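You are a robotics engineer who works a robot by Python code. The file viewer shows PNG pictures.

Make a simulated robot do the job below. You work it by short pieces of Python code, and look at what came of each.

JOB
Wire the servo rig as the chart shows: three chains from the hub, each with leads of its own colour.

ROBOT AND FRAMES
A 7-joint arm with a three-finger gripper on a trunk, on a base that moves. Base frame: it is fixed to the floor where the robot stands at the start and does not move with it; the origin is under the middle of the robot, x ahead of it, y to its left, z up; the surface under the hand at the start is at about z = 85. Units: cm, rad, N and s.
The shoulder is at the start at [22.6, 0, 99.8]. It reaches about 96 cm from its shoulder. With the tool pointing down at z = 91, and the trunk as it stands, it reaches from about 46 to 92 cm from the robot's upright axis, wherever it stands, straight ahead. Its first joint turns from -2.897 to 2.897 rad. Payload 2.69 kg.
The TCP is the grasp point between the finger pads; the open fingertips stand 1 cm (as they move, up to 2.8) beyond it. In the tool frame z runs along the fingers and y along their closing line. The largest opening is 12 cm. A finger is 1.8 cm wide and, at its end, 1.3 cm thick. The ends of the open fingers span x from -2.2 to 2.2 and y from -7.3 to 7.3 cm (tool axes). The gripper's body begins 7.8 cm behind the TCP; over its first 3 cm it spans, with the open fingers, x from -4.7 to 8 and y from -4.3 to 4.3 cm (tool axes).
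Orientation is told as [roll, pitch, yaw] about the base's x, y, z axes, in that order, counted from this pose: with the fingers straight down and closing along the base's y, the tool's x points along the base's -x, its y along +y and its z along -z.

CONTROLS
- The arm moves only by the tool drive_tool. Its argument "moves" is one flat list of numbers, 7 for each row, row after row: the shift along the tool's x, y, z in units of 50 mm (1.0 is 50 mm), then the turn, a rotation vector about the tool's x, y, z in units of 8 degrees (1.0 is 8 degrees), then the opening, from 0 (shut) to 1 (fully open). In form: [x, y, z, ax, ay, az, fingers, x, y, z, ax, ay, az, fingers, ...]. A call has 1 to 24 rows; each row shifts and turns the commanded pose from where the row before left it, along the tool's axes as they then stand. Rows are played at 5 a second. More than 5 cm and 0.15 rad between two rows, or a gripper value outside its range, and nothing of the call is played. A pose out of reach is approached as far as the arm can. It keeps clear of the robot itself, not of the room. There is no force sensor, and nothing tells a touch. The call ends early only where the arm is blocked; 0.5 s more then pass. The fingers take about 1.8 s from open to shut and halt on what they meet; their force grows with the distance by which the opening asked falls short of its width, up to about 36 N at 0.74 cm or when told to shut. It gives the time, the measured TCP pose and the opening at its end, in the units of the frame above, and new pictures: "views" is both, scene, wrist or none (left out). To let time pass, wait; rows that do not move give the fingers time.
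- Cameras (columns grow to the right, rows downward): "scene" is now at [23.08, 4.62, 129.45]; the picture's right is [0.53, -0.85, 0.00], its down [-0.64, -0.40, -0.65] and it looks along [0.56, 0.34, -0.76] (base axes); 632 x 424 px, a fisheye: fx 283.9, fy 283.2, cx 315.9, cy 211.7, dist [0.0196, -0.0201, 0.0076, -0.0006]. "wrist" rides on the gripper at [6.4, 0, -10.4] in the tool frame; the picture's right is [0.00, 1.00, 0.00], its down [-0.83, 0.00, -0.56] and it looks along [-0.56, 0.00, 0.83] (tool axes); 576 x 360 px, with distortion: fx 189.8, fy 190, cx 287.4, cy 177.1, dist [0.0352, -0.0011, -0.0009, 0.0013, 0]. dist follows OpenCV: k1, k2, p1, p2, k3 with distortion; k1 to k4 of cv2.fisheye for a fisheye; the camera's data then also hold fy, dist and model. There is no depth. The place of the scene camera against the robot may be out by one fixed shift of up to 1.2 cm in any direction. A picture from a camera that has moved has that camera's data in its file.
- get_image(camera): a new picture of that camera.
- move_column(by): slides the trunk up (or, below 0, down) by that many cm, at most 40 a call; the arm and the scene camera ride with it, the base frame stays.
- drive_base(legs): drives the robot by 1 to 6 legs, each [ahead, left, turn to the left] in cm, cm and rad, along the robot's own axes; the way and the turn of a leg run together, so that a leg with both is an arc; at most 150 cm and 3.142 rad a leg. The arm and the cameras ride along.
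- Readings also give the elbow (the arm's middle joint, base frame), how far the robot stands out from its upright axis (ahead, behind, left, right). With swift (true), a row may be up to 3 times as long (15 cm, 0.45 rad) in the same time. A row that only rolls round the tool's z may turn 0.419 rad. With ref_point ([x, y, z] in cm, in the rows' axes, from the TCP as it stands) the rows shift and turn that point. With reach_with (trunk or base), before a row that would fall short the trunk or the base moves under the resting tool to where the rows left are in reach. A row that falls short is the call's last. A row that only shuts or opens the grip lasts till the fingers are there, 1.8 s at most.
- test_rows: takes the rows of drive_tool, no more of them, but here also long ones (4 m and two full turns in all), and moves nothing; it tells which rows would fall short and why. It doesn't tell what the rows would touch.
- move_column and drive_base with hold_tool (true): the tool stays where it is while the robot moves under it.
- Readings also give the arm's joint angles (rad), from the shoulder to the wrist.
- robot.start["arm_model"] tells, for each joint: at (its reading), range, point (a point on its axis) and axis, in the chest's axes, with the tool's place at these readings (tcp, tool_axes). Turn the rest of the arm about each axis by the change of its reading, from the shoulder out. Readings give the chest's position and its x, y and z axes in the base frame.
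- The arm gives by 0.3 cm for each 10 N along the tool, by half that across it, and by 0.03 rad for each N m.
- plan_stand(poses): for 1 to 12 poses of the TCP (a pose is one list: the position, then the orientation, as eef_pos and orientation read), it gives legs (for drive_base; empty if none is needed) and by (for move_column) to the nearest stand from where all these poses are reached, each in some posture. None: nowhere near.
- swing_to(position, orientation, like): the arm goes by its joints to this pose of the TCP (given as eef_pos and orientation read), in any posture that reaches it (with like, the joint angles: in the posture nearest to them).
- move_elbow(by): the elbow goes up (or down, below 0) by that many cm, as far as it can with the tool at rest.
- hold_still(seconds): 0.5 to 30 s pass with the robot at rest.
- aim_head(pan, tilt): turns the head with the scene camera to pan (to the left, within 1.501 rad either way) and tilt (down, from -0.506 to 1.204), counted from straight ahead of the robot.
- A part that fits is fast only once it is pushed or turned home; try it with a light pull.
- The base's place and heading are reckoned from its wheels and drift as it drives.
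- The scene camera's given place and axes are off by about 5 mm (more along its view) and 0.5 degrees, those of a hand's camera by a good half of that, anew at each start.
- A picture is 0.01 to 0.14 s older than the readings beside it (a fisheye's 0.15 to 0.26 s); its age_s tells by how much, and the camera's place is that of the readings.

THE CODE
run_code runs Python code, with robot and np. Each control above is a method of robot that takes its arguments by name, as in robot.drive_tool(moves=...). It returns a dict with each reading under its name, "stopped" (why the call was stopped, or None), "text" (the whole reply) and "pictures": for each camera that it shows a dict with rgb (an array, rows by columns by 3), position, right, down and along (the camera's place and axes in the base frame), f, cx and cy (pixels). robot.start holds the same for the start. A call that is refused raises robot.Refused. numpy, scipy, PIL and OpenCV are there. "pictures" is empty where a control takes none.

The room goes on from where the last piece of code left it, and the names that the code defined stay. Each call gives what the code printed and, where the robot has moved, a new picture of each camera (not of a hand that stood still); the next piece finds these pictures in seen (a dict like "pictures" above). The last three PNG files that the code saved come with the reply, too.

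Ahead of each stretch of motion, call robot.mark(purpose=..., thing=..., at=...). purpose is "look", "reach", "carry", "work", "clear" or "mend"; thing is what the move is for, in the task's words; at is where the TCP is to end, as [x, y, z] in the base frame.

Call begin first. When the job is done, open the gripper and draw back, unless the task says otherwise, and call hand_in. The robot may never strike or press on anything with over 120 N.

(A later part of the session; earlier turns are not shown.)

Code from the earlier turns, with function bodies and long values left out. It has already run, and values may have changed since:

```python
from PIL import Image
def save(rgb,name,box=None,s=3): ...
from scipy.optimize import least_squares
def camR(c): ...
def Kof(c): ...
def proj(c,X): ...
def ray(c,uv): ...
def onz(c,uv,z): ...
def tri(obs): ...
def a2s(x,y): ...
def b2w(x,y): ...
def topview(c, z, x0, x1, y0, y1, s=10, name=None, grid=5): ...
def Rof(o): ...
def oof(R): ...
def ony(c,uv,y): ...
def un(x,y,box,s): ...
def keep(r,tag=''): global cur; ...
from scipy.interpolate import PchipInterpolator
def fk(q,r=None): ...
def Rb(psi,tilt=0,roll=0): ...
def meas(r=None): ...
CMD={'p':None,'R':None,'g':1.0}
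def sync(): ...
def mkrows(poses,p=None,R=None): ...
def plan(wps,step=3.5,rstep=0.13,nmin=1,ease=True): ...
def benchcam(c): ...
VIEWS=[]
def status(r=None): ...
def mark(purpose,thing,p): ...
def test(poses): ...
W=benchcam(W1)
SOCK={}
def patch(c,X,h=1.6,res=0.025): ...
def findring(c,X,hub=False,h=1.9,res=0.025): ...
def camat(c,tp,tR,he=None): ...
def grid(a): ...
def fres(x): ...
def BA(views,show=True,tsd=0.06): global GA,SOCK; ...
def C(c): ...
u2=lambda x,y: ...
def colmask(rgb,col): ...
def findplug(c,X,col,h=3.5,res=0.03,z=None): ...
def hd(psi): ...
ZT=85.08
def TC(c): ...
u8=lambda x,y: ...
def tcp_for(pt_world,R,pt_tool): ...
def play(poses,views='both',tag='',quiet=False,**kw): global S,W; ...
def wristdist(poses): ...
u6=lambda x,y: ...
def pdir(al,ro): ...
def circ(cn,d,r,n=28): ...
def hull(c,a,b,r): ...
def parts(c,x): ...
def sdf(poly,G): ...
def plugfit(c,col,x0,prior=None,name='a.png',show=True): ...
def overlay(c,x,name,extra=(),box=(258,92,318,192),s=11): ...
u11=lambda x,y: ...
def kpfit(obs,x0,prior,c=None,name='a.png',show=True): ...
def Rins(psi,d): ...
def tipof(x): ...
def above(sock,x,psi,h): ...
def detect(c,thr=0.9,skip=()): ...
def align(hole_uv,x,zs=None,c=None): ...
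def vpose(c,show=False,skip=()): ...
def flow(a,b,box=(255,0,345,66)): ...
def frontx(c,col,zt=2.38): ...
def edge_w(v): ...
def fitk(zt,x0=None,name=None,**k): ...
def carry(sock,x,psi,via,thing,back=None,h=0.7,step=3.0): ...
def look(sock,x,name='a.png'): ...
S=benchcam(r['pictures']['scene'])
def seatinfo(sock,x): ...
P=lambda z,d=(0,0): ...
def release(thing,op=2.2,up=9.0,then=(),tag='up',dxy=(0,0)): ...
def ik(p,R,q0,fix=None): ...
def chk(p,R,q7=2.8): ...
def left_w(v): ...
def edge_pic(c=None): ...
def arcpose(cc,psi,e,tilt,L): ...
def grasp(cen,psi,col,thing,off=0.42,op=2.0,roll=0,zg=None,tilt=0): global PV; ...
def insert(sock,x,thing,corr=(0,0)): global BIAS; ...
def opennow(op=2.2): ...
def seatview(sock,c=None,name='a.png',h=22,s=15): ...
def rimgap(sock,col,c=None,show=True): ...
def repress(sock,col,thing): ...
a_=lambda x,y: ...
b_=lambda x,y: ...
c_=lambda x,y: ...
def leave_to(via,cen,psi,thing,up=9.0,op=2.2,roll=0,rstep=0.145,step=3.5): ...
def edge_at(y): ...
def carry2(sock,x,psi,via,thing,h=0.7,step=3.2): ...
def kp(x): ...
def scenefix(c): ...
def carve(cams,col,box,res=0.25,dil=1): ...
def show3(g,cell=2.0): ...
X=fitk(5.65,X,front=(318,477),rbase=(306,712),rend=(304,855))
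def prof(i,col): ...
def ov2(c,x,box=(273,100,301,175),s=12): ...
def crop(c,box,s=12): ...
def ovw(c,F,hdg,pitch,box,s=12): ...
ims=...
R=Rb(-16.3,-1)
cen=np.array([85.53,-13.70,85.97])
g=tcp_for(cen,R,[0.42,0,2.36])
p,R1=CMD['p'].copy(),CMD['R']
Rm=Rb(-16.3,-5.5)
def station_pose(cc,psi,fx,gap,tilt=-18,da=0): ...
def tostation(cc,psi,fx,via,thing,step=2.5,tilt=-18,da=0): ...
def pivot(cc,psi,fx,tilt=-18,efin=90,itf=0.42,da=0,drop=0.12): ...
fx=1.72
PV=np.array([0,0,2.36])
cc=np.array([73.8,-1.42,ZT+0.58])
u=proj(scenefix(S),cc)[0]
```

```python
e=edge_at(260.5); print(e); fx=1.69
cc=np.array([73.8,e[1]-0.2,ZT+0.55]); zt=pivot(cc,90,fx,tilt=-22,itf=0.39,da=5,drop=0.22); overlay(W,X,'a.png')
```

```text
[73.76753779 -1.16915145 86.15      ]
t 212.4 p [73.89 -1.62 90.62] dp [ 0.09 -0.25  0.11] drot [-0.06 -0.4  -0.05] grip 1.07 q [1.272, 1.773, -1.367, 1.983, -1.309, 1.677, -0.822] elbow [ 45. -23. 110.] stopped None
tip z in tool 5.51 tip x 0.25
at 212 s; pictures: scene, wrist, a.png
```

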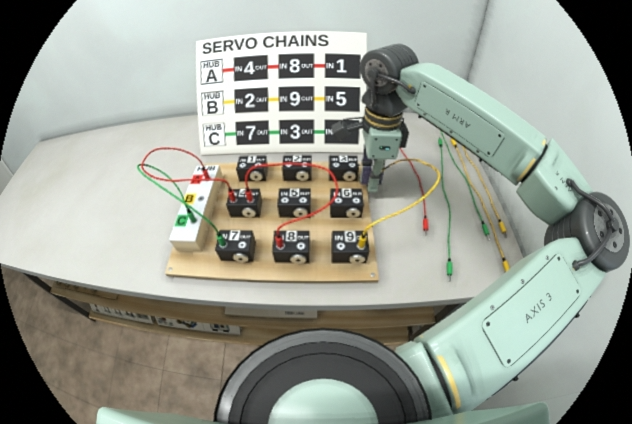

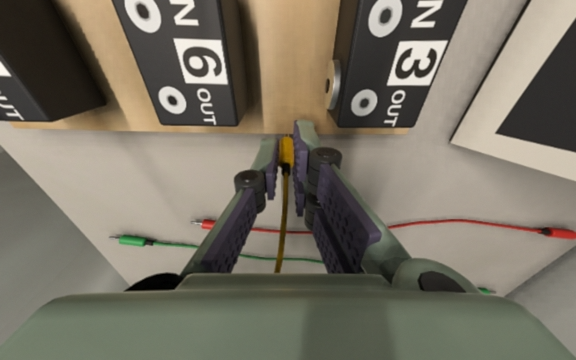

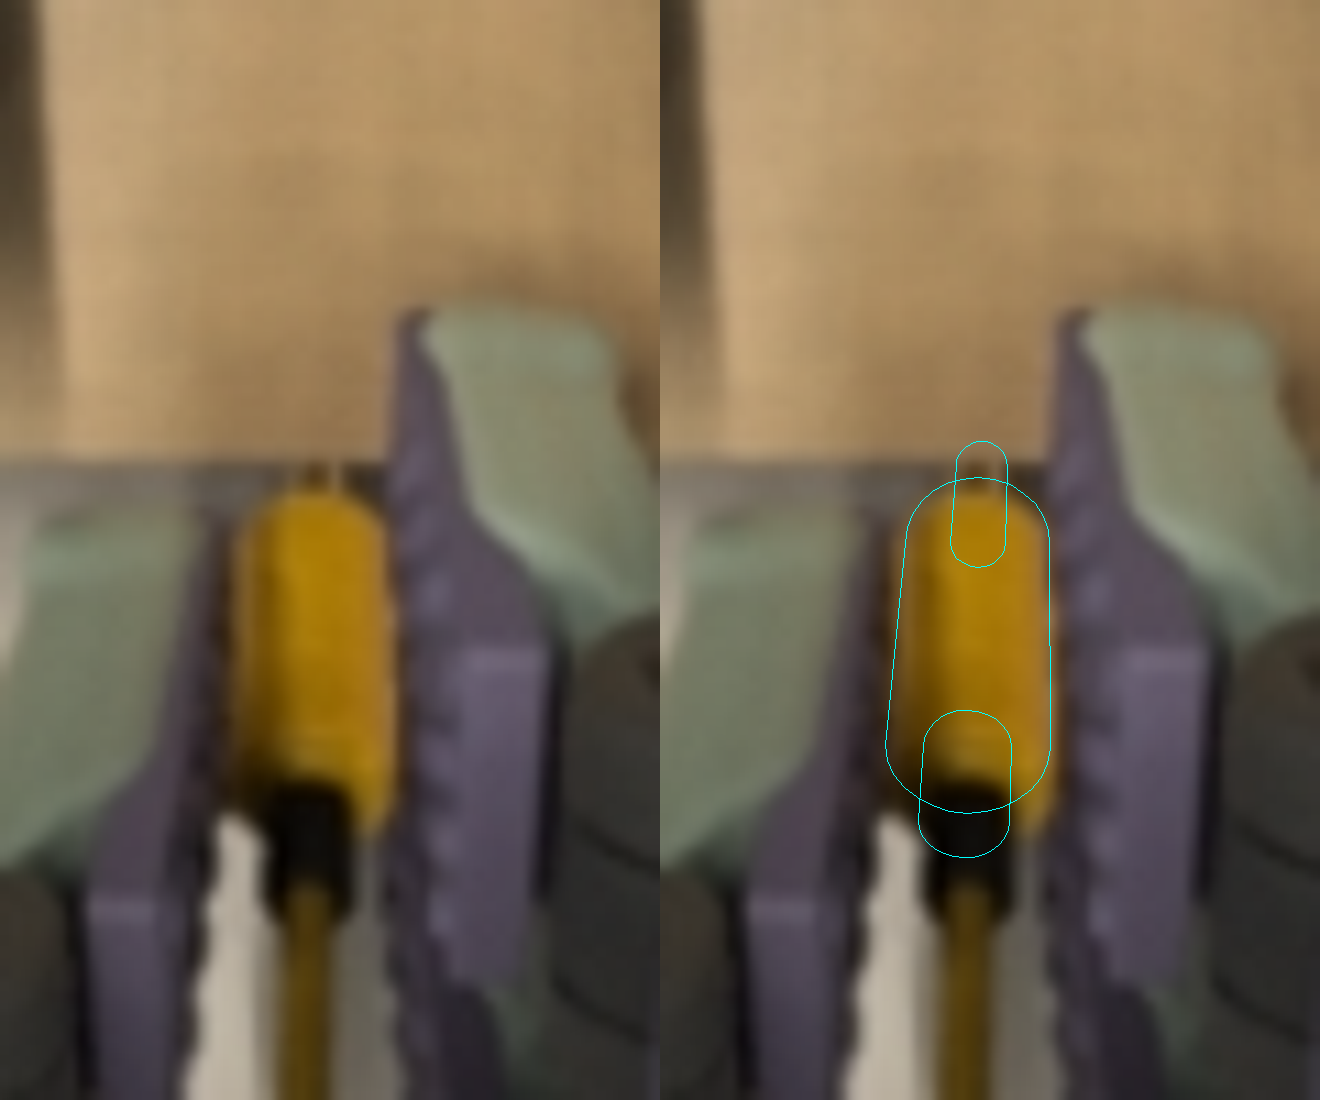

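```python
X=fitk(5.42,X,name='a.png',front=(318,488),rbase=(308,782),rend=(307,930))
cams=[scenefix(S)]
print([(i,v['tag']) for i,v in enumerate(VIEWS)][-14:])
save(S['rgb'],'b.png',(130,120,470,290),4)
```

```text
front [ 0.   -0.01  4.09] alpha,rho [17.   0.9] sd [0.04 0.03 0.08 1.2  0.6 ] tip [0.41 0.02 5.43] rear [-0.76 -0.05  1.61] res [-0.1 -0.   0.3 -0.5 -0.2  0.6  0.2]
[(87, 'grip'), (88, 'st0'), (89, 'pv'), (90, 'pre9out'), (91, 'in1'), (92, 'in2'), (93, 'pull'), (94, 'open'), (95, 'pre'), (96, 'at'), (97, 'grip'), (98, 'grip'), (99, 'st0'), (100, 'pv')]
at 212 s; pictures: a.png, b.png
```

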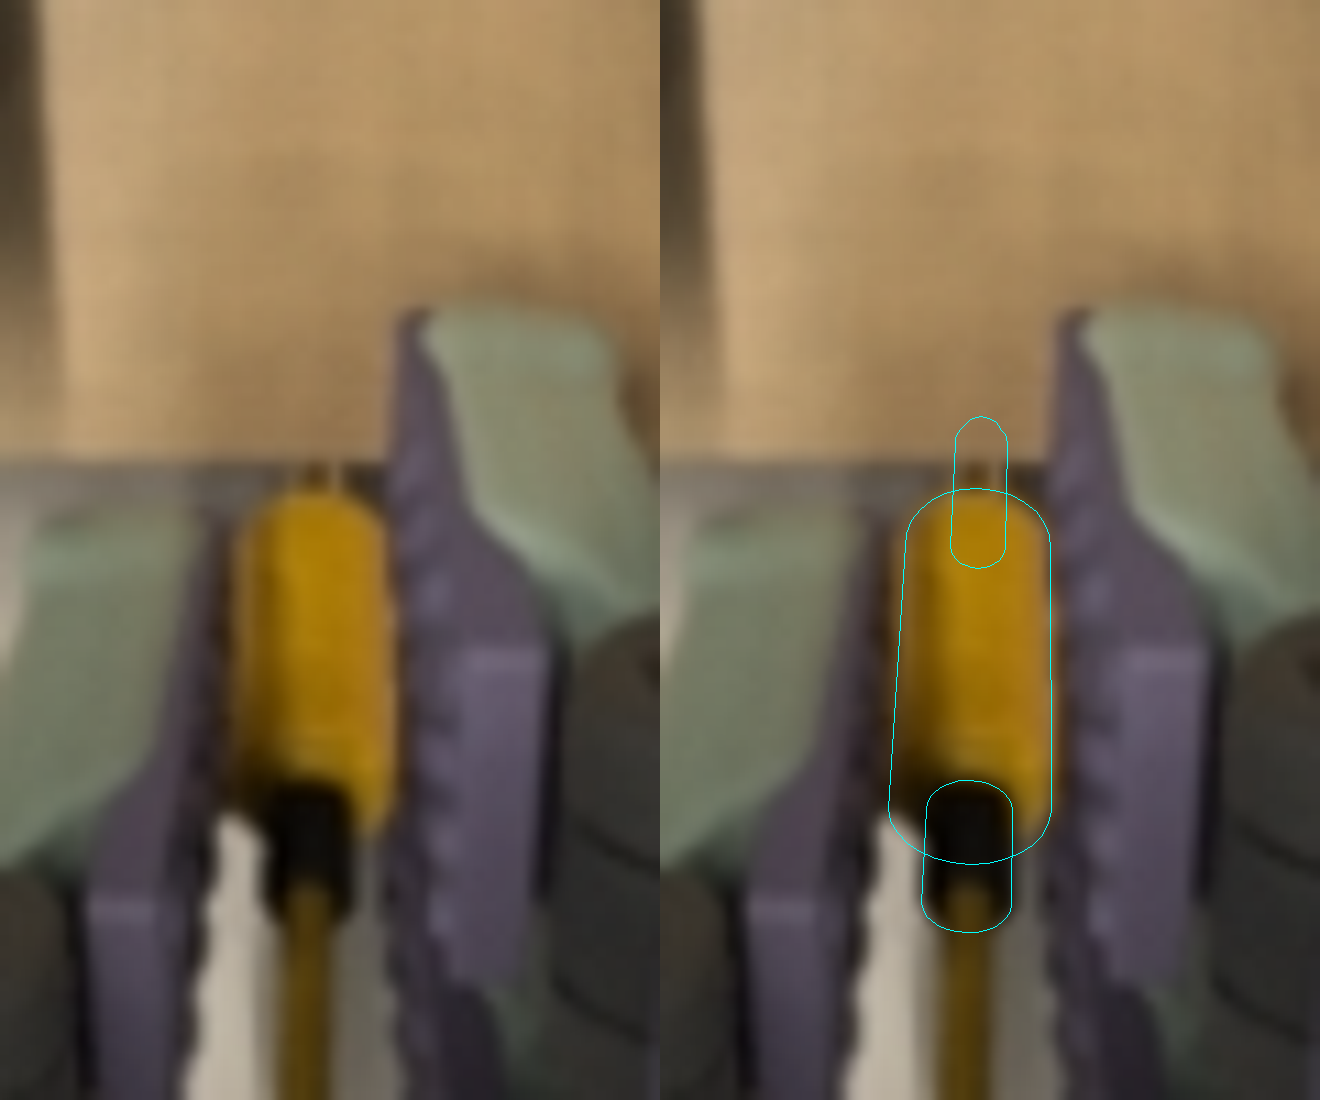

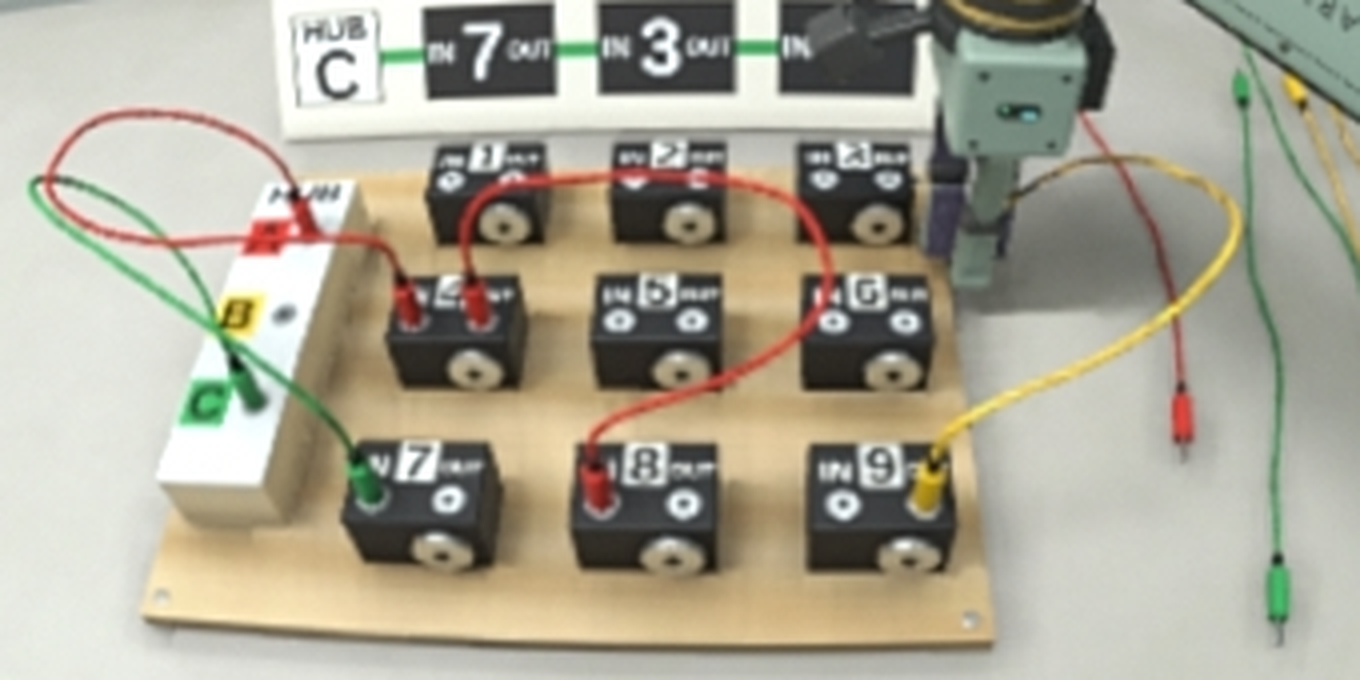

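```python
carry('5in',X,90,[((73.9,1.0,97.0),90),((73.7,12.5,97.8),None),((72.0,16.3,98.0),None)],'yellow lead, plug for 5 IN')
```

```text
(np.float64(43.1), np.float64(47.6)) 12
t 215.1 p [68.11 16.62 95.9 ] dp [-0.02 -0.04 -0.2 ] drot [-0.14  0.44  0.14] grip 1.07 q [0.777, 2.011, -1.349, 2.07, -1.134, 1.827, -0.237] elbow [ 57. -11. 118.] stopped None
pre5in 8 [ 0.105  0.078 -0.015] [-0.0026  0.0008 -0.0002] cost 5.8
predicted hole at [310. 396.]
at 215 s; pictures: scene, wrist, a.png
```

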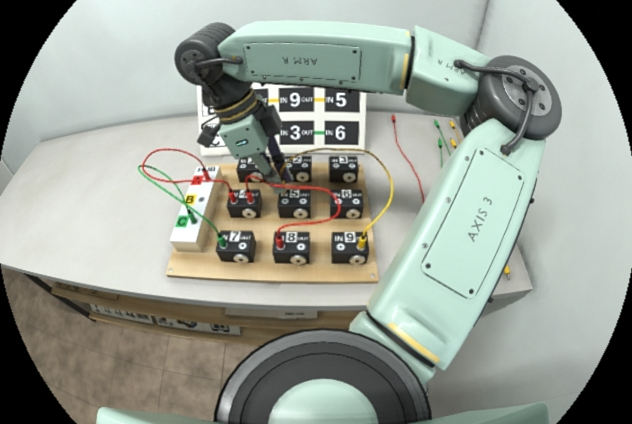

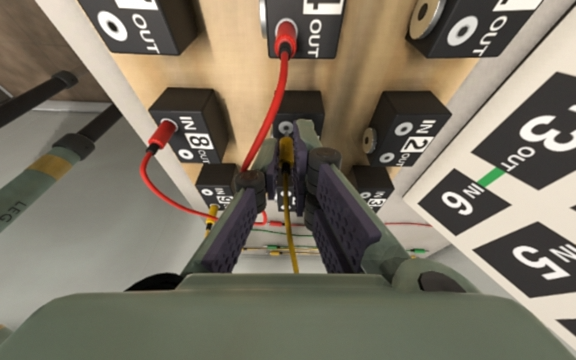

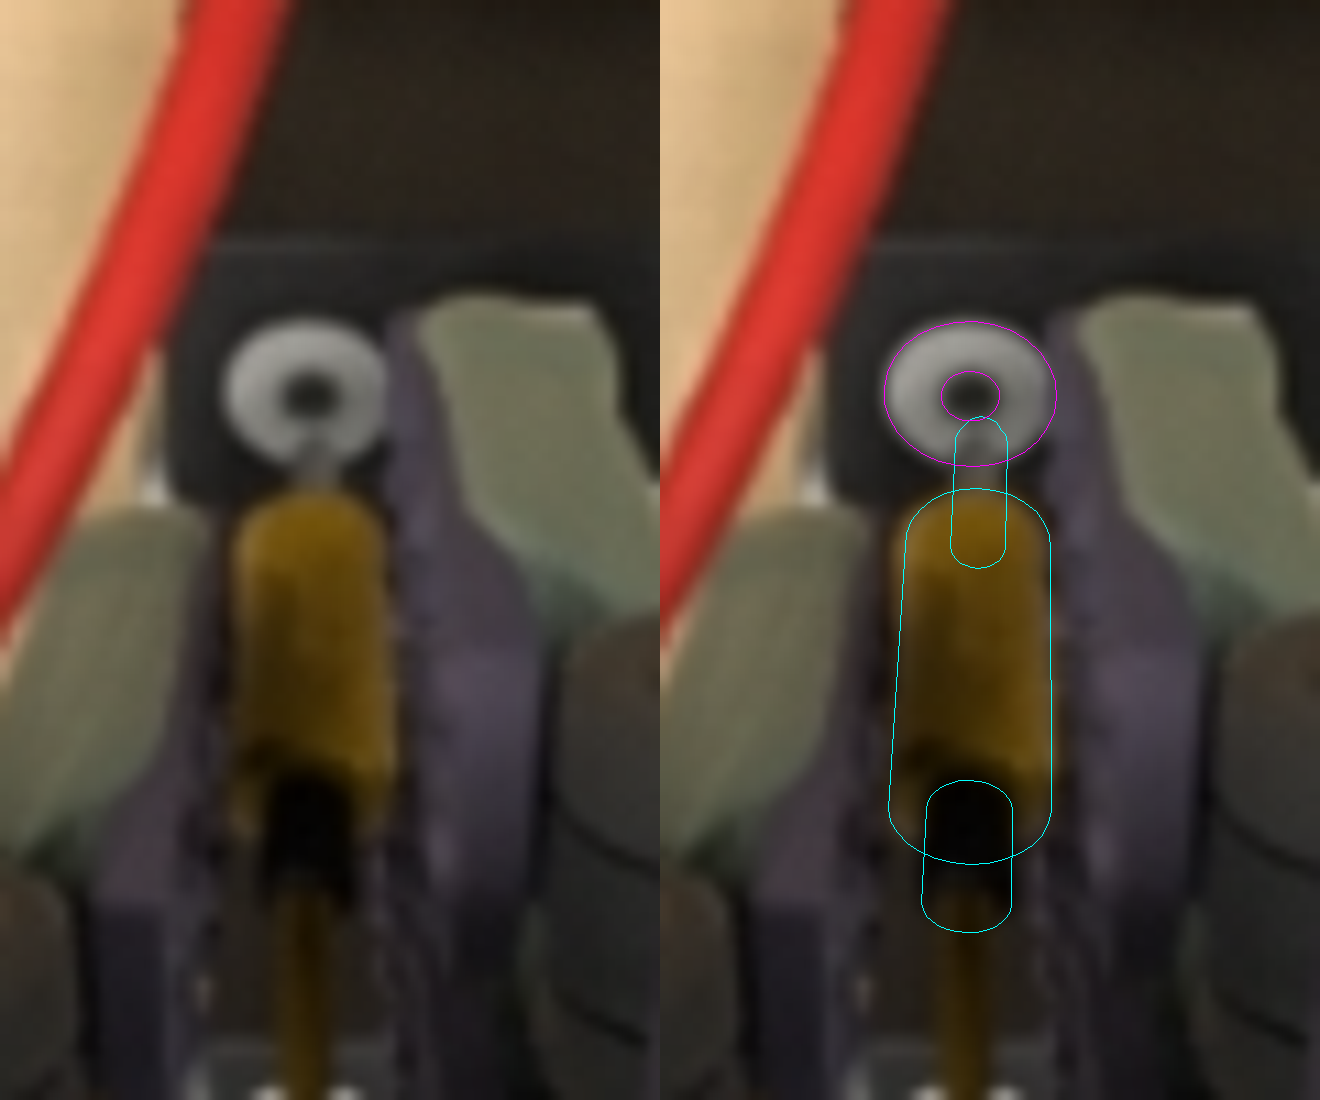

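```python
insert('5in',X,'yellow lead, plug into 5 IN',corr=(0.01,0.04)); rimgap('5in','y')
```

```text
move [-0.09 -0.03 -0.47] lean [0.1 0.3]
tip rel [ 0.04  0.04 -0.53] lag 0.08
t 217.1 p [68.07 16.61 93.86] dp [ 0.03 -0.02  0.43] drot [-0.3  -0.18  0.37] grip 1.07 q [0.768, 1.991, -1.391, 2.096, -1.173, 1.801, -0.216] elbow [ 57. -11. 117.] stopped None
tip rel [ 0.03 -0.   -1.54] G [22 18 17 16 12 23 43 34 32 35 40 43 43 43]
press N 21
in2 6 [0.051 0.06  0.   ] [ 0.0002 -0.0006  0.0015] cost 5.1
predicted hole at [315. 560.]
rise at pull -0.003 0.01
5in pull rim height 0.06 lo,hi 3 49
at 218 s; pictures: scene, wrist, a.png
```

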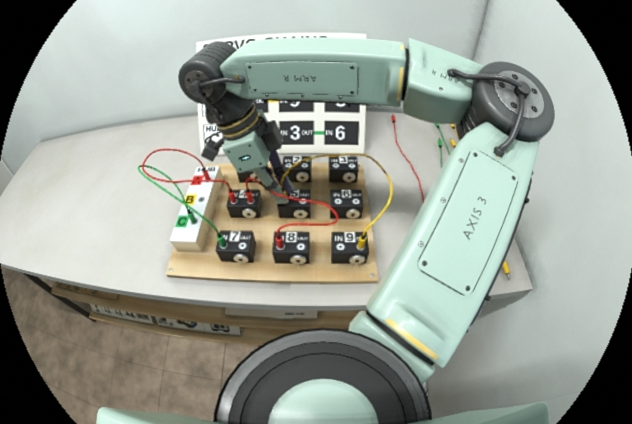

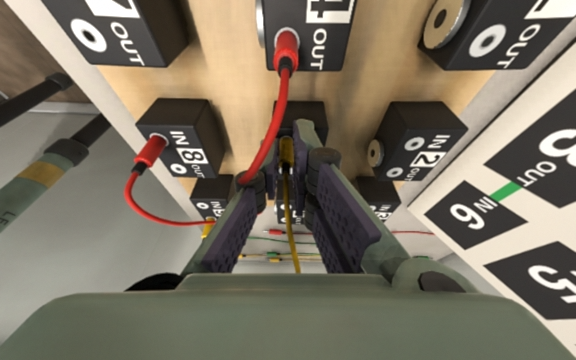

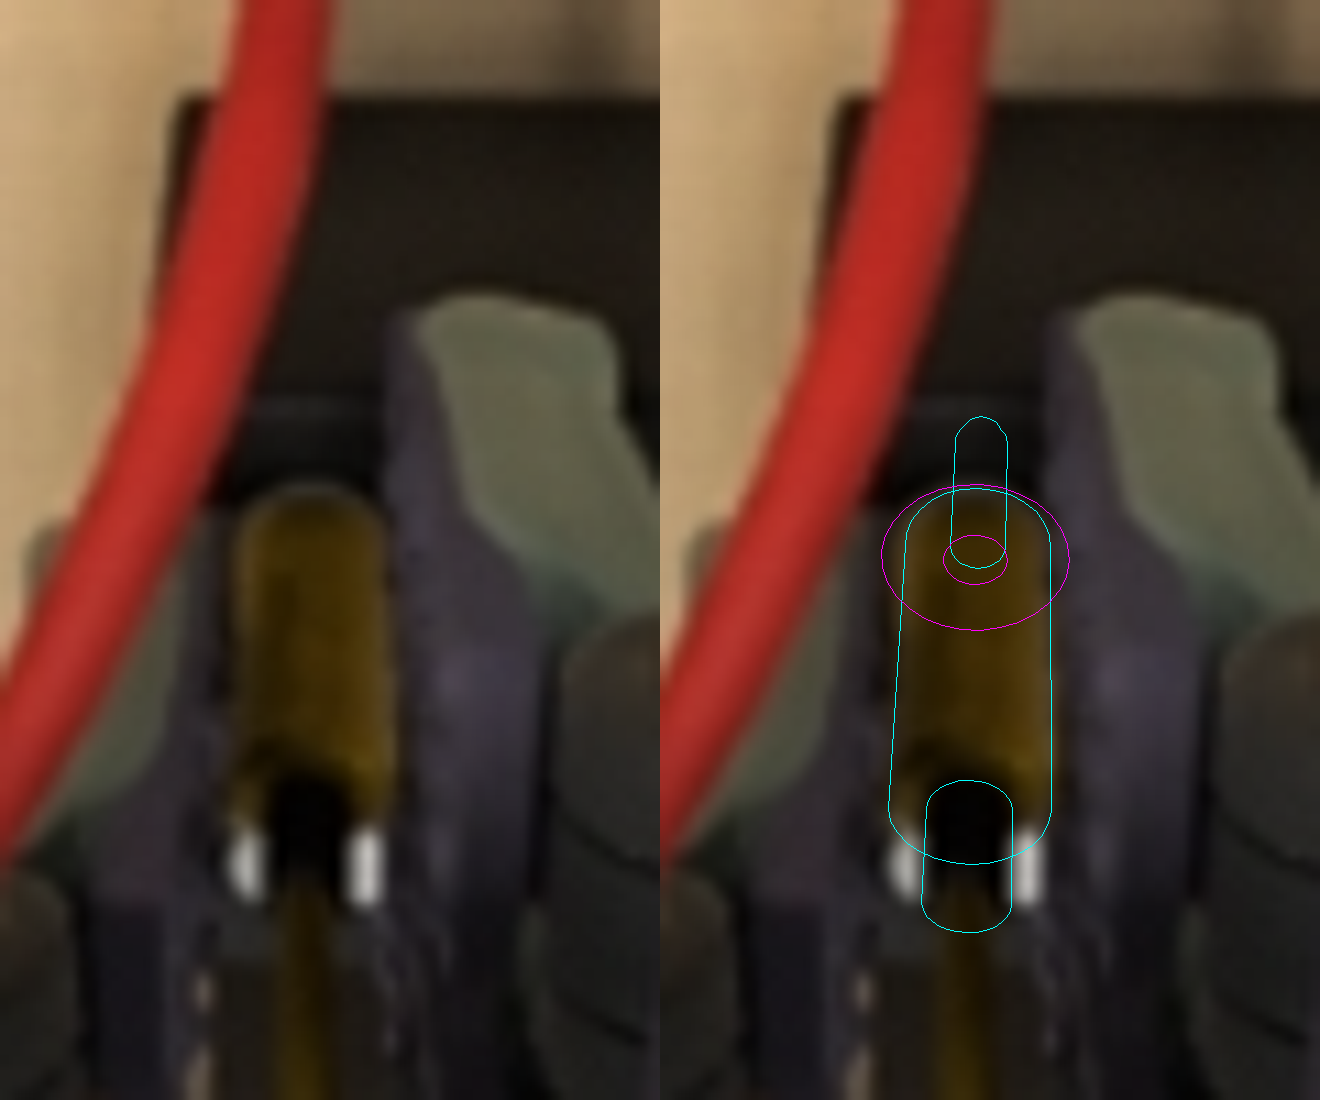

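```python
print(findplug(C(VIEWS[99]),(65.8,-12.8,85.62),'r'),findplug(C(VIEWS[100]),(65.8,-12.8,85.62),'r'),findplug(scenefix(S),(65.8,-12.8,85.62),'r'))
topview(C(VIEWS[99]),85.62,50,110,-38,-2,s=18,name='a.png')
```

```text
(array([ 65.54473881, -12.44588153,  85.62      ]), np.float64(4.9602659424204205), np.float64(2.7623724454291363), np.float64(2.0441285781714273)) (array([ 64.88895573, -12.26724735,  85.62      ]), np.float64(55.40417098828844), np.float64(1.6062660795064942), np.float64(1.1305742325183328)) None
at 218 s; pictures: a.png
```

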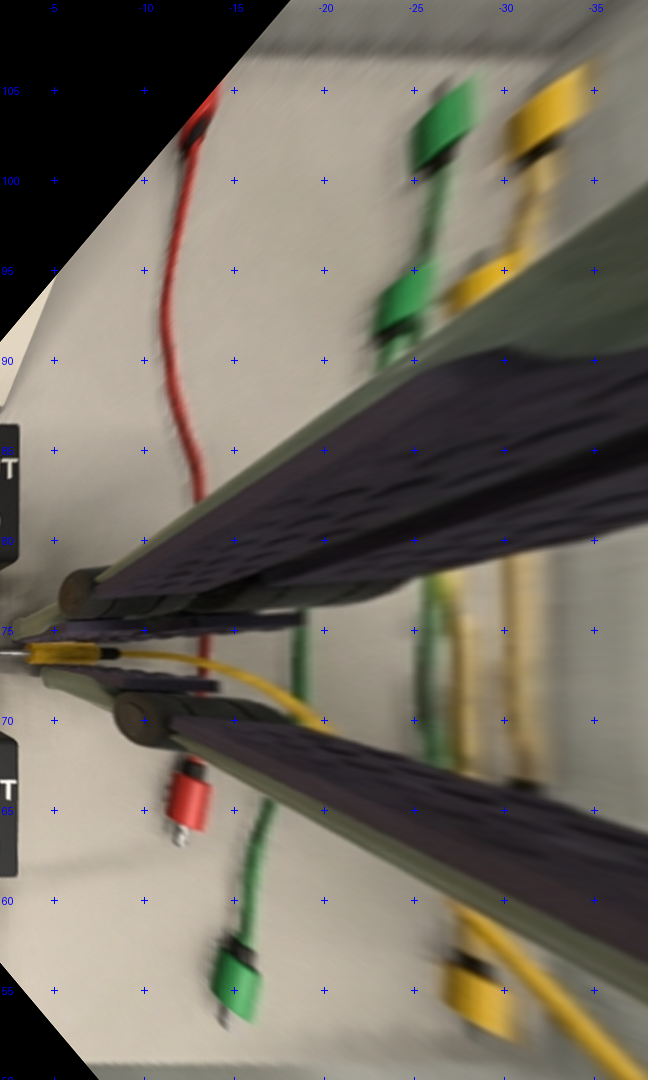

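```python
leave_to([((68.2,16.0,103.5),92,-11),((67.5,8,105.5),110,-4),((66.5,-7,103.5),145)],(65.6,-12.5),168,'red lead, plug for 8 OUT')
print(findplug(C(W),(65.6,-12.5,85.62),'r')); save(S['rgb'],'b.png',(130,120,470,290),4)
```

```text
18 (np.float64(42.8), np.float64(46.1))
t 222.3 p [ 66.08 -12.54  91.84] dp [ 0.07  0.05 -0.16] drot [-0.06 -0.06  0.09] grip 2.15 q [1.635, 1.784, -1.314, 2.065, -1.26, 1.686, -2.454] elbow [ 33. -26. 110.] stopped None
(array([ 65.70135003, -12.70979506,  85.62      ]), np.float64(167.53223236421408), np.float64(2.635577185302552), np.float64(1.0255173897027716))
at 222 s; pictures: scene, wrist, a.png, b.png
```

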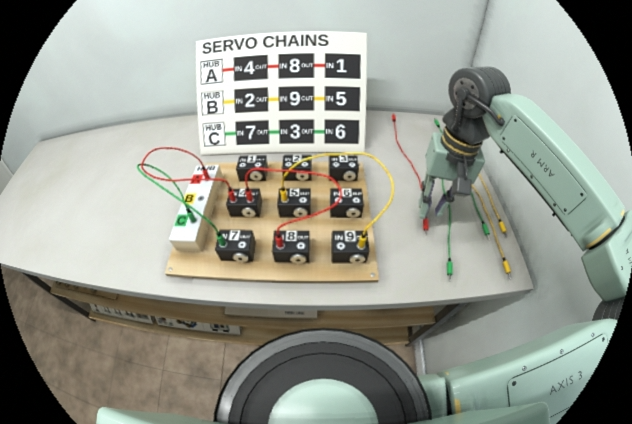

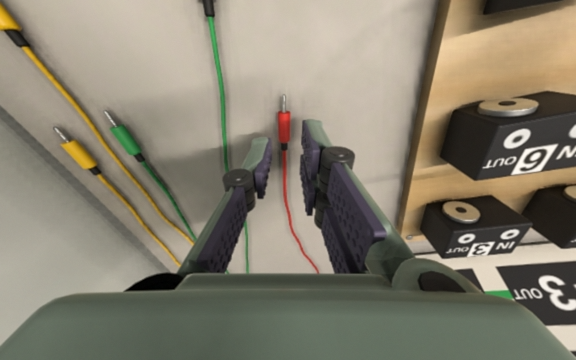

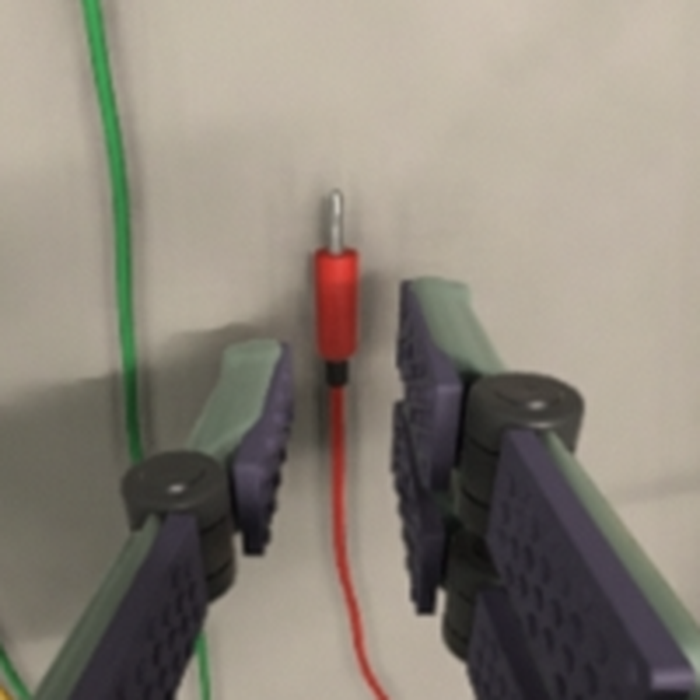

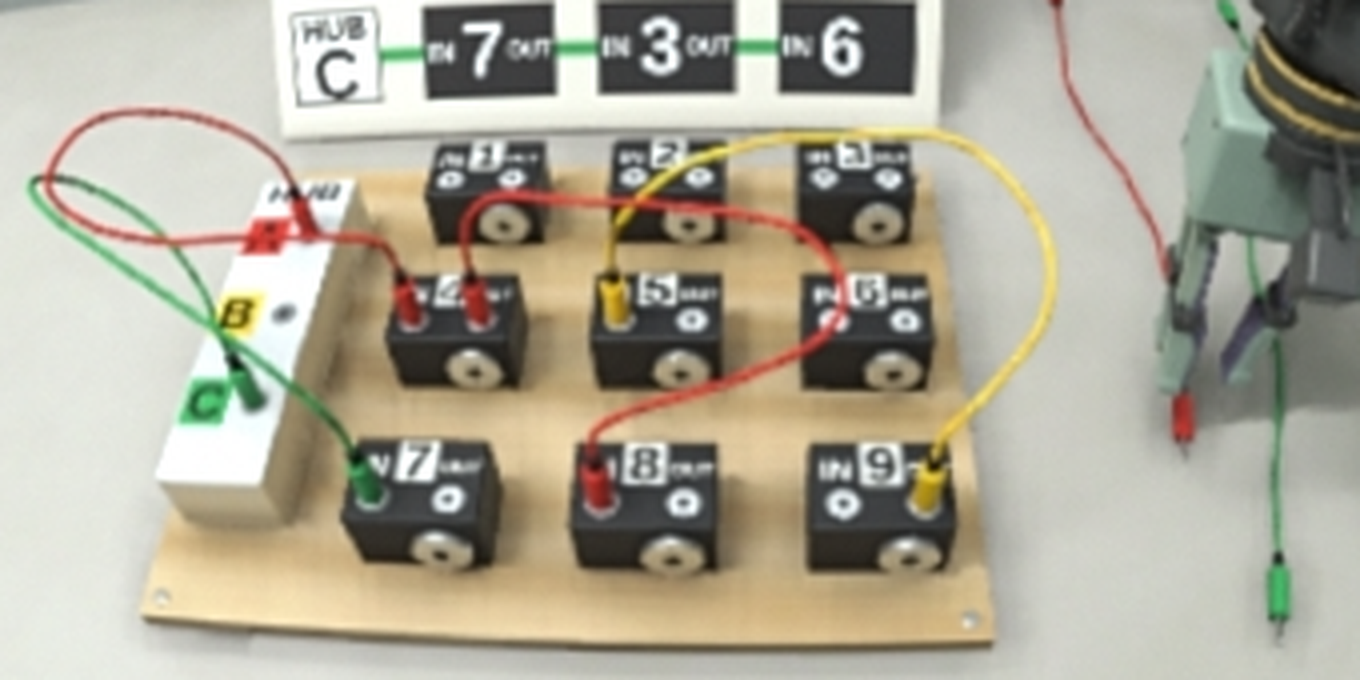

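```python
fx=grasp((65.70,-12.71),167.5,'r','red lead, plug for 8 OUT')
Sf=scenefix(S)
def loopfit(c,sa,sb,px,L=35.0,org=(130,120),s=4,n=24,extra=()):
    px=np.array(px,float)/s+org-.5; d=np.r_[0,np.cumsum(np.linalg.norm(np.diff(px,axis=0),axis=1))]
    tt=np.linspace(0,d[-1],300); dense=PchipInterpolator(d,px)(tt)
    A=SOCK[sa]+[0,0,3.4]; Bq=SOCK[sb]+[0,0,3.4]; h=L/n
    uv0=PchipInterpolator(d,px)(np.linspace(0,d[-1],n+1)); P0=np.array([onz(c,u,93.5+5*np.sin(np.pi*i/n))[0] for i,u in enumerate(uv0)])[1:-1]
    def full(x): return np.vstack([A-[0,0,h],A,x.reshape(-1,3),Bq,Bq-[0,0,h]])
    def res(x):
        P=full(x); uv=proj(c,P[2:-2]); dd=np.linalg.norm(uv[:,None]-dense[None],axis=2).min(1)
        return np.r_[dd/0.7,(np.linalg.norm(np.diff(P[1:-1],axis=0),axis=1)-h)/0.03,(np.diff(P,2,axis=0)/h*4).ravel()]
    r=least_squares(res,P0.ravel()); return full(r.x)[1:-1],r.cost
Py,cst=loopfit(Sf,'5in','9out',[(610,275),(612,235),(640,190),(700,152),(780,137),(870,131),(940,137),(1000,175),(1040,230),(1050,280),(1035,330),(990,390),(950,425),(936,455)])
print(cst); print(Py[::2].round(1))
Pr,cst=loopfit(Sf,'4out','8in',[(470,272),(466,235),(485,203),(520,195),(600,201),(700,208),(790,228),(832,262),(841,305),(815,345),(740,378),(660,400),(610,418),(592,455)],L=32)
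print(cst); print(Pr[::2].round(1))
```

```text
t 223.3 p [ 66.17 -12.79  87.98] dp [0.06 0.01 0.01] drot [-0.06 -0.06 -0.41] grip 2.15 q [1.641, 1.735, -1.389, 2.094, -1.337, 1.641, -2.452] elbow [ 33. -26. 108.] stopped None
t 224.5 p [ 66.16 -12.78  88.01] dp [0.05 0.02 0.04] drot [-0.11 -0.11  0.04] grip 1.1 q [1.641, 1.735, -1.389, 2.094, -1.335, 1.641, -2.443] elbow [ 33. -26. 108.] stopped None
front x 1.95 TCP z 88.01
12.045369191571835
[[ 68.1  15.5  93.5]
 [ 69.1  14.9  96.1]
 [ 70.2  12.8  97.8]
 [ 70.7  10.   98.6]
 [ 70.8   7.1  99.1]
 [ 70.5   4.3  99.5]
 [ 69.6   1.6 100. ]
 [ 67.6  -0.6  99.9]
 [ 65.   -1.8  99.7]
 [ 62.2  -2.   99.1]
 [ 59.8  -0.8  97.9]
 [ 58.6   1.   96.1]
 [ 58.    2.1  93.5]]
48.334511226153865
[[68.1 22.1 93.5]
 [69.  21.2 95.9]
 [69.2 18.8 97. ]
 [68.6 16.1 97.3]
 [67.9 13.5 97.7]
 [67.2 10.9 98. ]
 [66.2  8.4 98.1]
 [64.6  6.3 97.6]
 [62.3  6.4 96.3]
 [60.9  8.6 95.5]
 [60.2 11.2 95.2]
 [59.4 13.8 94.9]
 [58.1 15.5 93.5]]
at 225 s; pictures: scene, wrist, a.png
```

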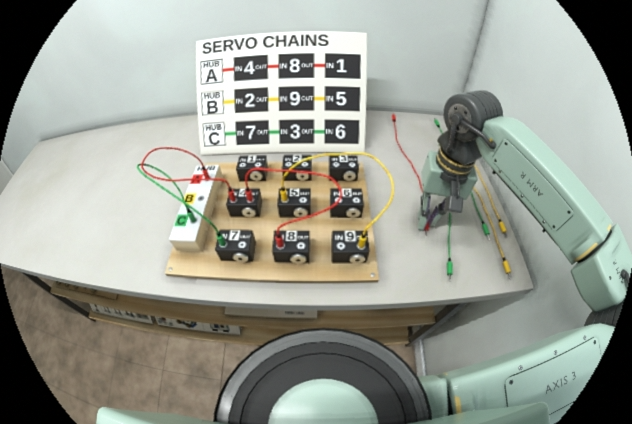

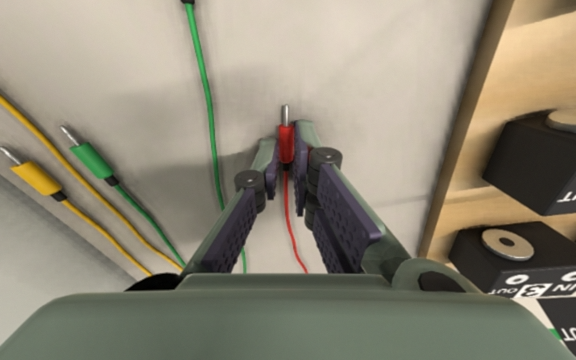

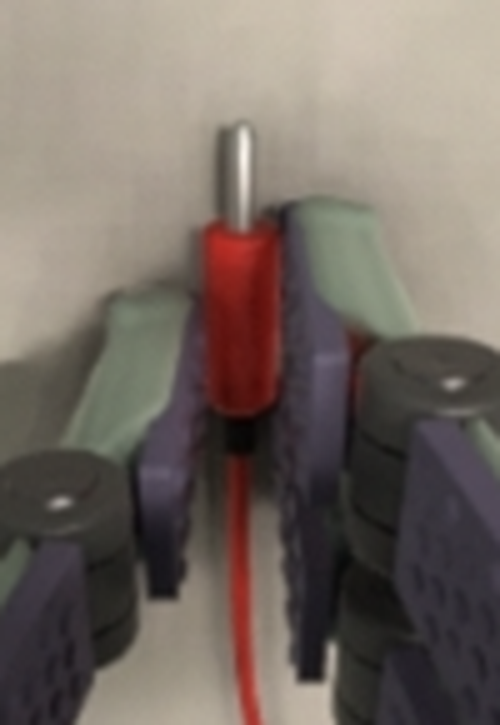

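```python
cc=np.array([74.2,-1.42,ZT+0.45])
tostation(cc,90,fx,[((67.2,-12.9,90.2),163,0),((73,-12.5,91.2),124,-6),((75,-8.5,91),96,-14)],'red lead, plug for 8 OUT')
```

```text
15 (np.float64(43.0), np.float64(46.5))
t 227.9 p [74.19 -4.2  88.84] dp [-0.05  0.05  0.04] drot [ 0.24 -0.05 -0.16] grip 1.1 q [1.196, 1.97, -1.564, 2.028, -1.421, 1.637, -0.757] elbow [ 47. -21. 116.] stopped None
tip centre [74.13 -1.92 85.57] [74.2  -1.42 85.53] edge in picture [74.13 -1.23 86.15]
at 228 s; pictures: scene, wrist, b.png
```

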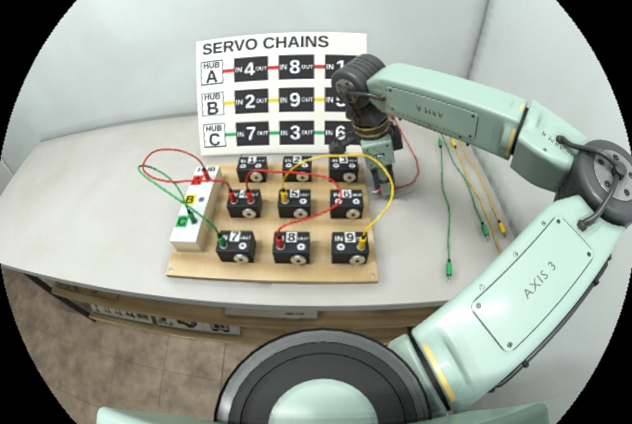

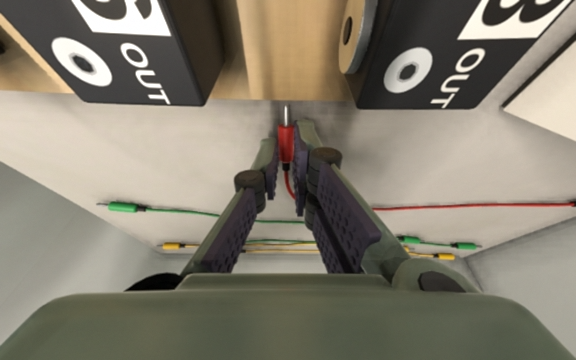

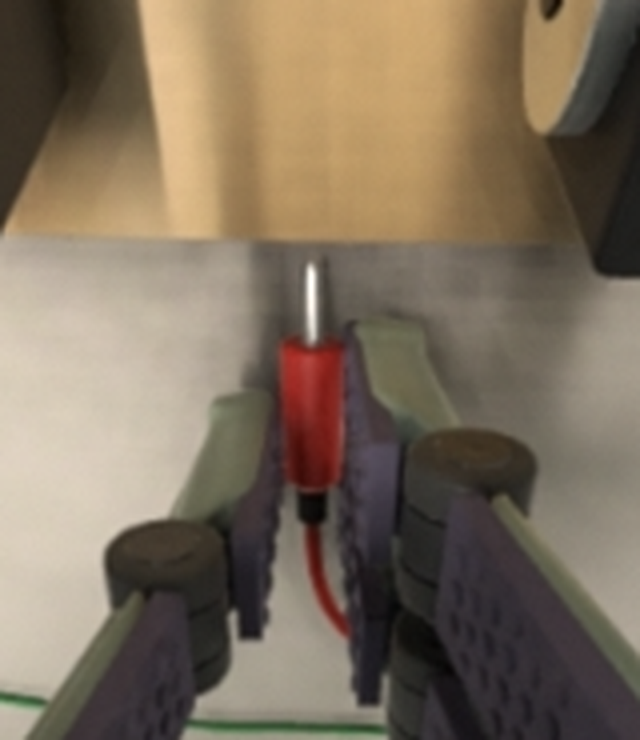

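```python
e=edge_at(240.5); print(e)
cc=np.array([74.2,e[1]-0.2,ZT+0.44]); zt=pivot(cc,90,fx,itf=0.38); overlay(W,[-0.04,0,4.27,6.5,1],'a.png')
```

```text
[74.13861354 -1.26170508 86.15      ]
t 230.3 p [74.13 -1.59 90.7 ] dp [-0.07 -0.13 -0.1 ] drot [-0.11 -0.29 -0.11] grip 1.1 q [1.279, 1.864, -1.429, 1.976, -1.251, 1.585, -0.855] elbow [ 45. -23. 113.] stopped None
tip z in tool 5.59 tip x 0.13
at 230 s; pictures: scene, wrist, a.png
```

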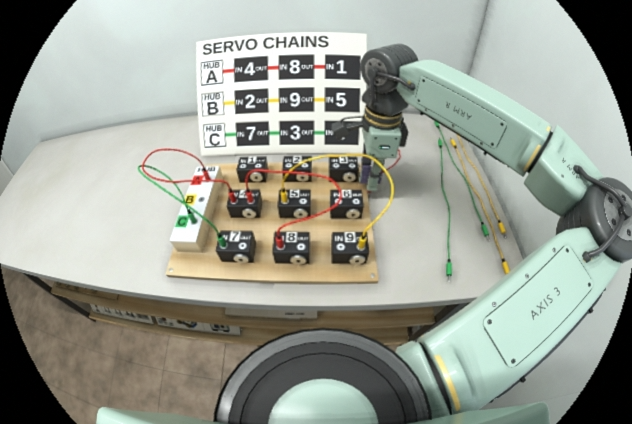

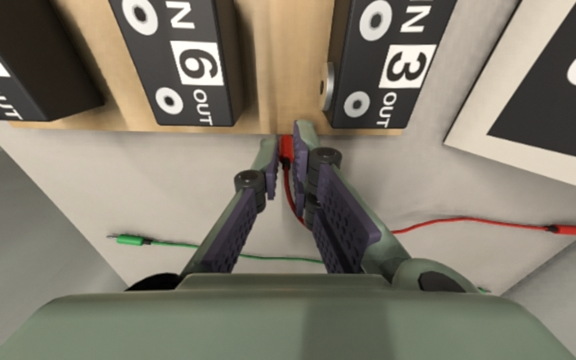

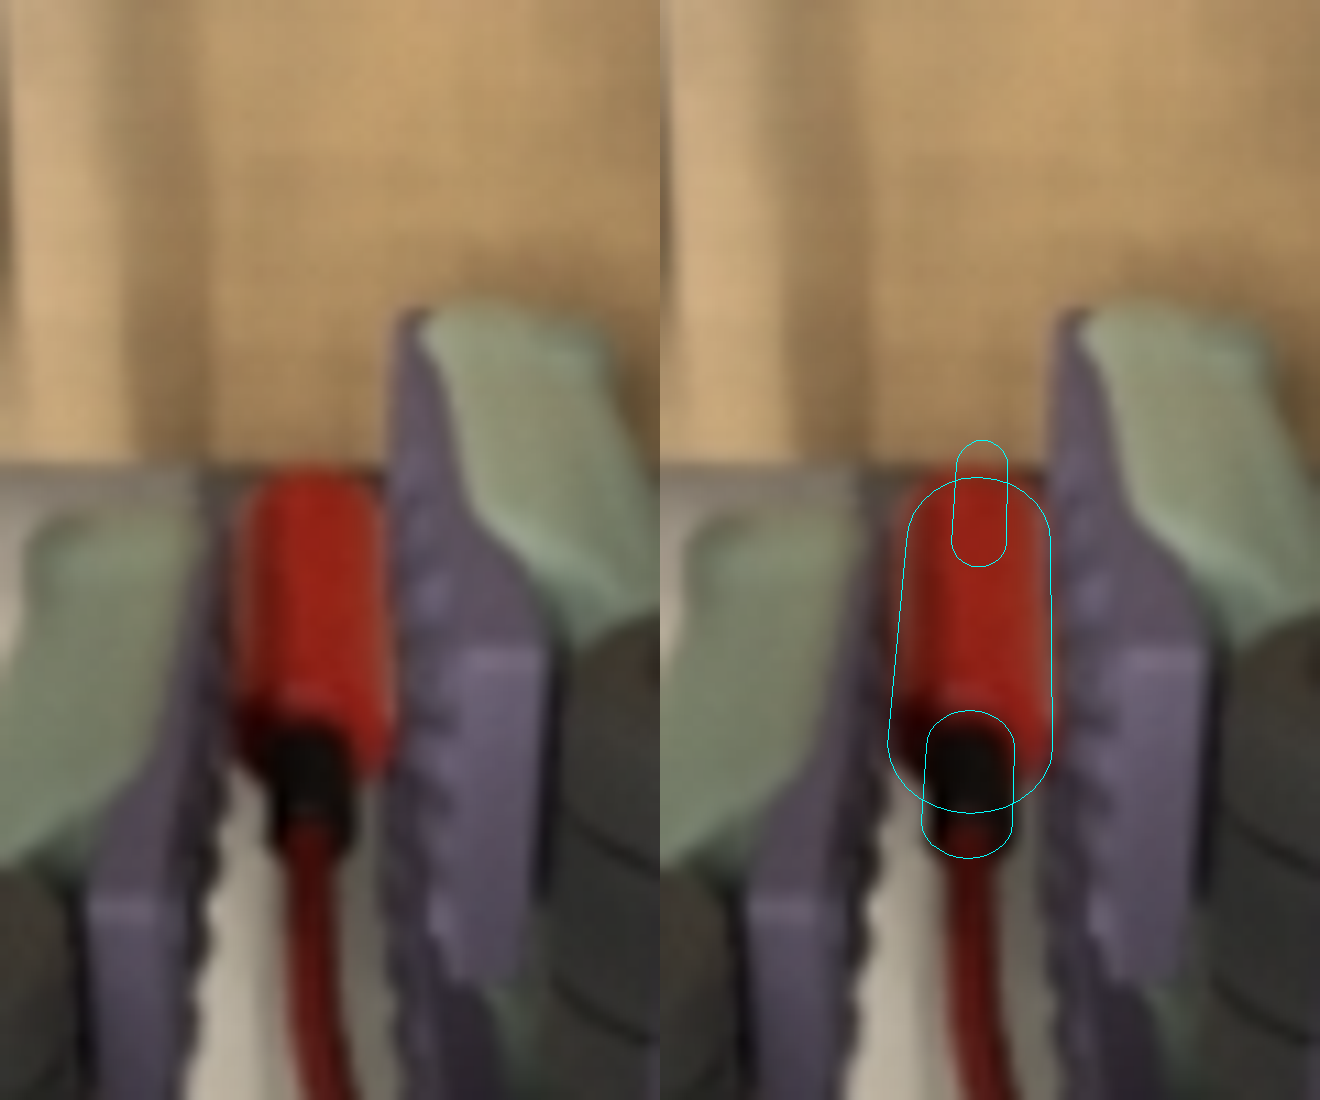

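```python
X=fitk(5.58,[-0.04,0,4.27,6.5,1],name='b.png',front=(315,466),rbase=(310,722),rend=(310,862))
via=[((73,-6.5,96.5),90),((63,-11,99),90),((52.5,-9,99),90),((52.3,2,99),None),((53.6,11.8,98.6),None)]
pa,Ra=above('8out',X,90,0.7); sync(); pp=plan([(np.array(v[0],float),Ra,None) for v in via]+[(pa,Ra,None)]); print(wristdist(pp)); test(pp)
```

```text
front [ 0.07 -0.03  4.22] alpha,rho [9.4 0.2] sd [0.04 0.03 0.08 0.93 0.6 ] tip [ 0.3  -0.02  5.6 ] rear [-0.36 -0.04  1.66] res [-0.1  0.1  0.2 -1.4 -0.2  1.3  0.3]
(np.float64(29.1), np.float64(46.6))
every row is in reach
at 231 s; pictures: scene, wrist, b.png
```

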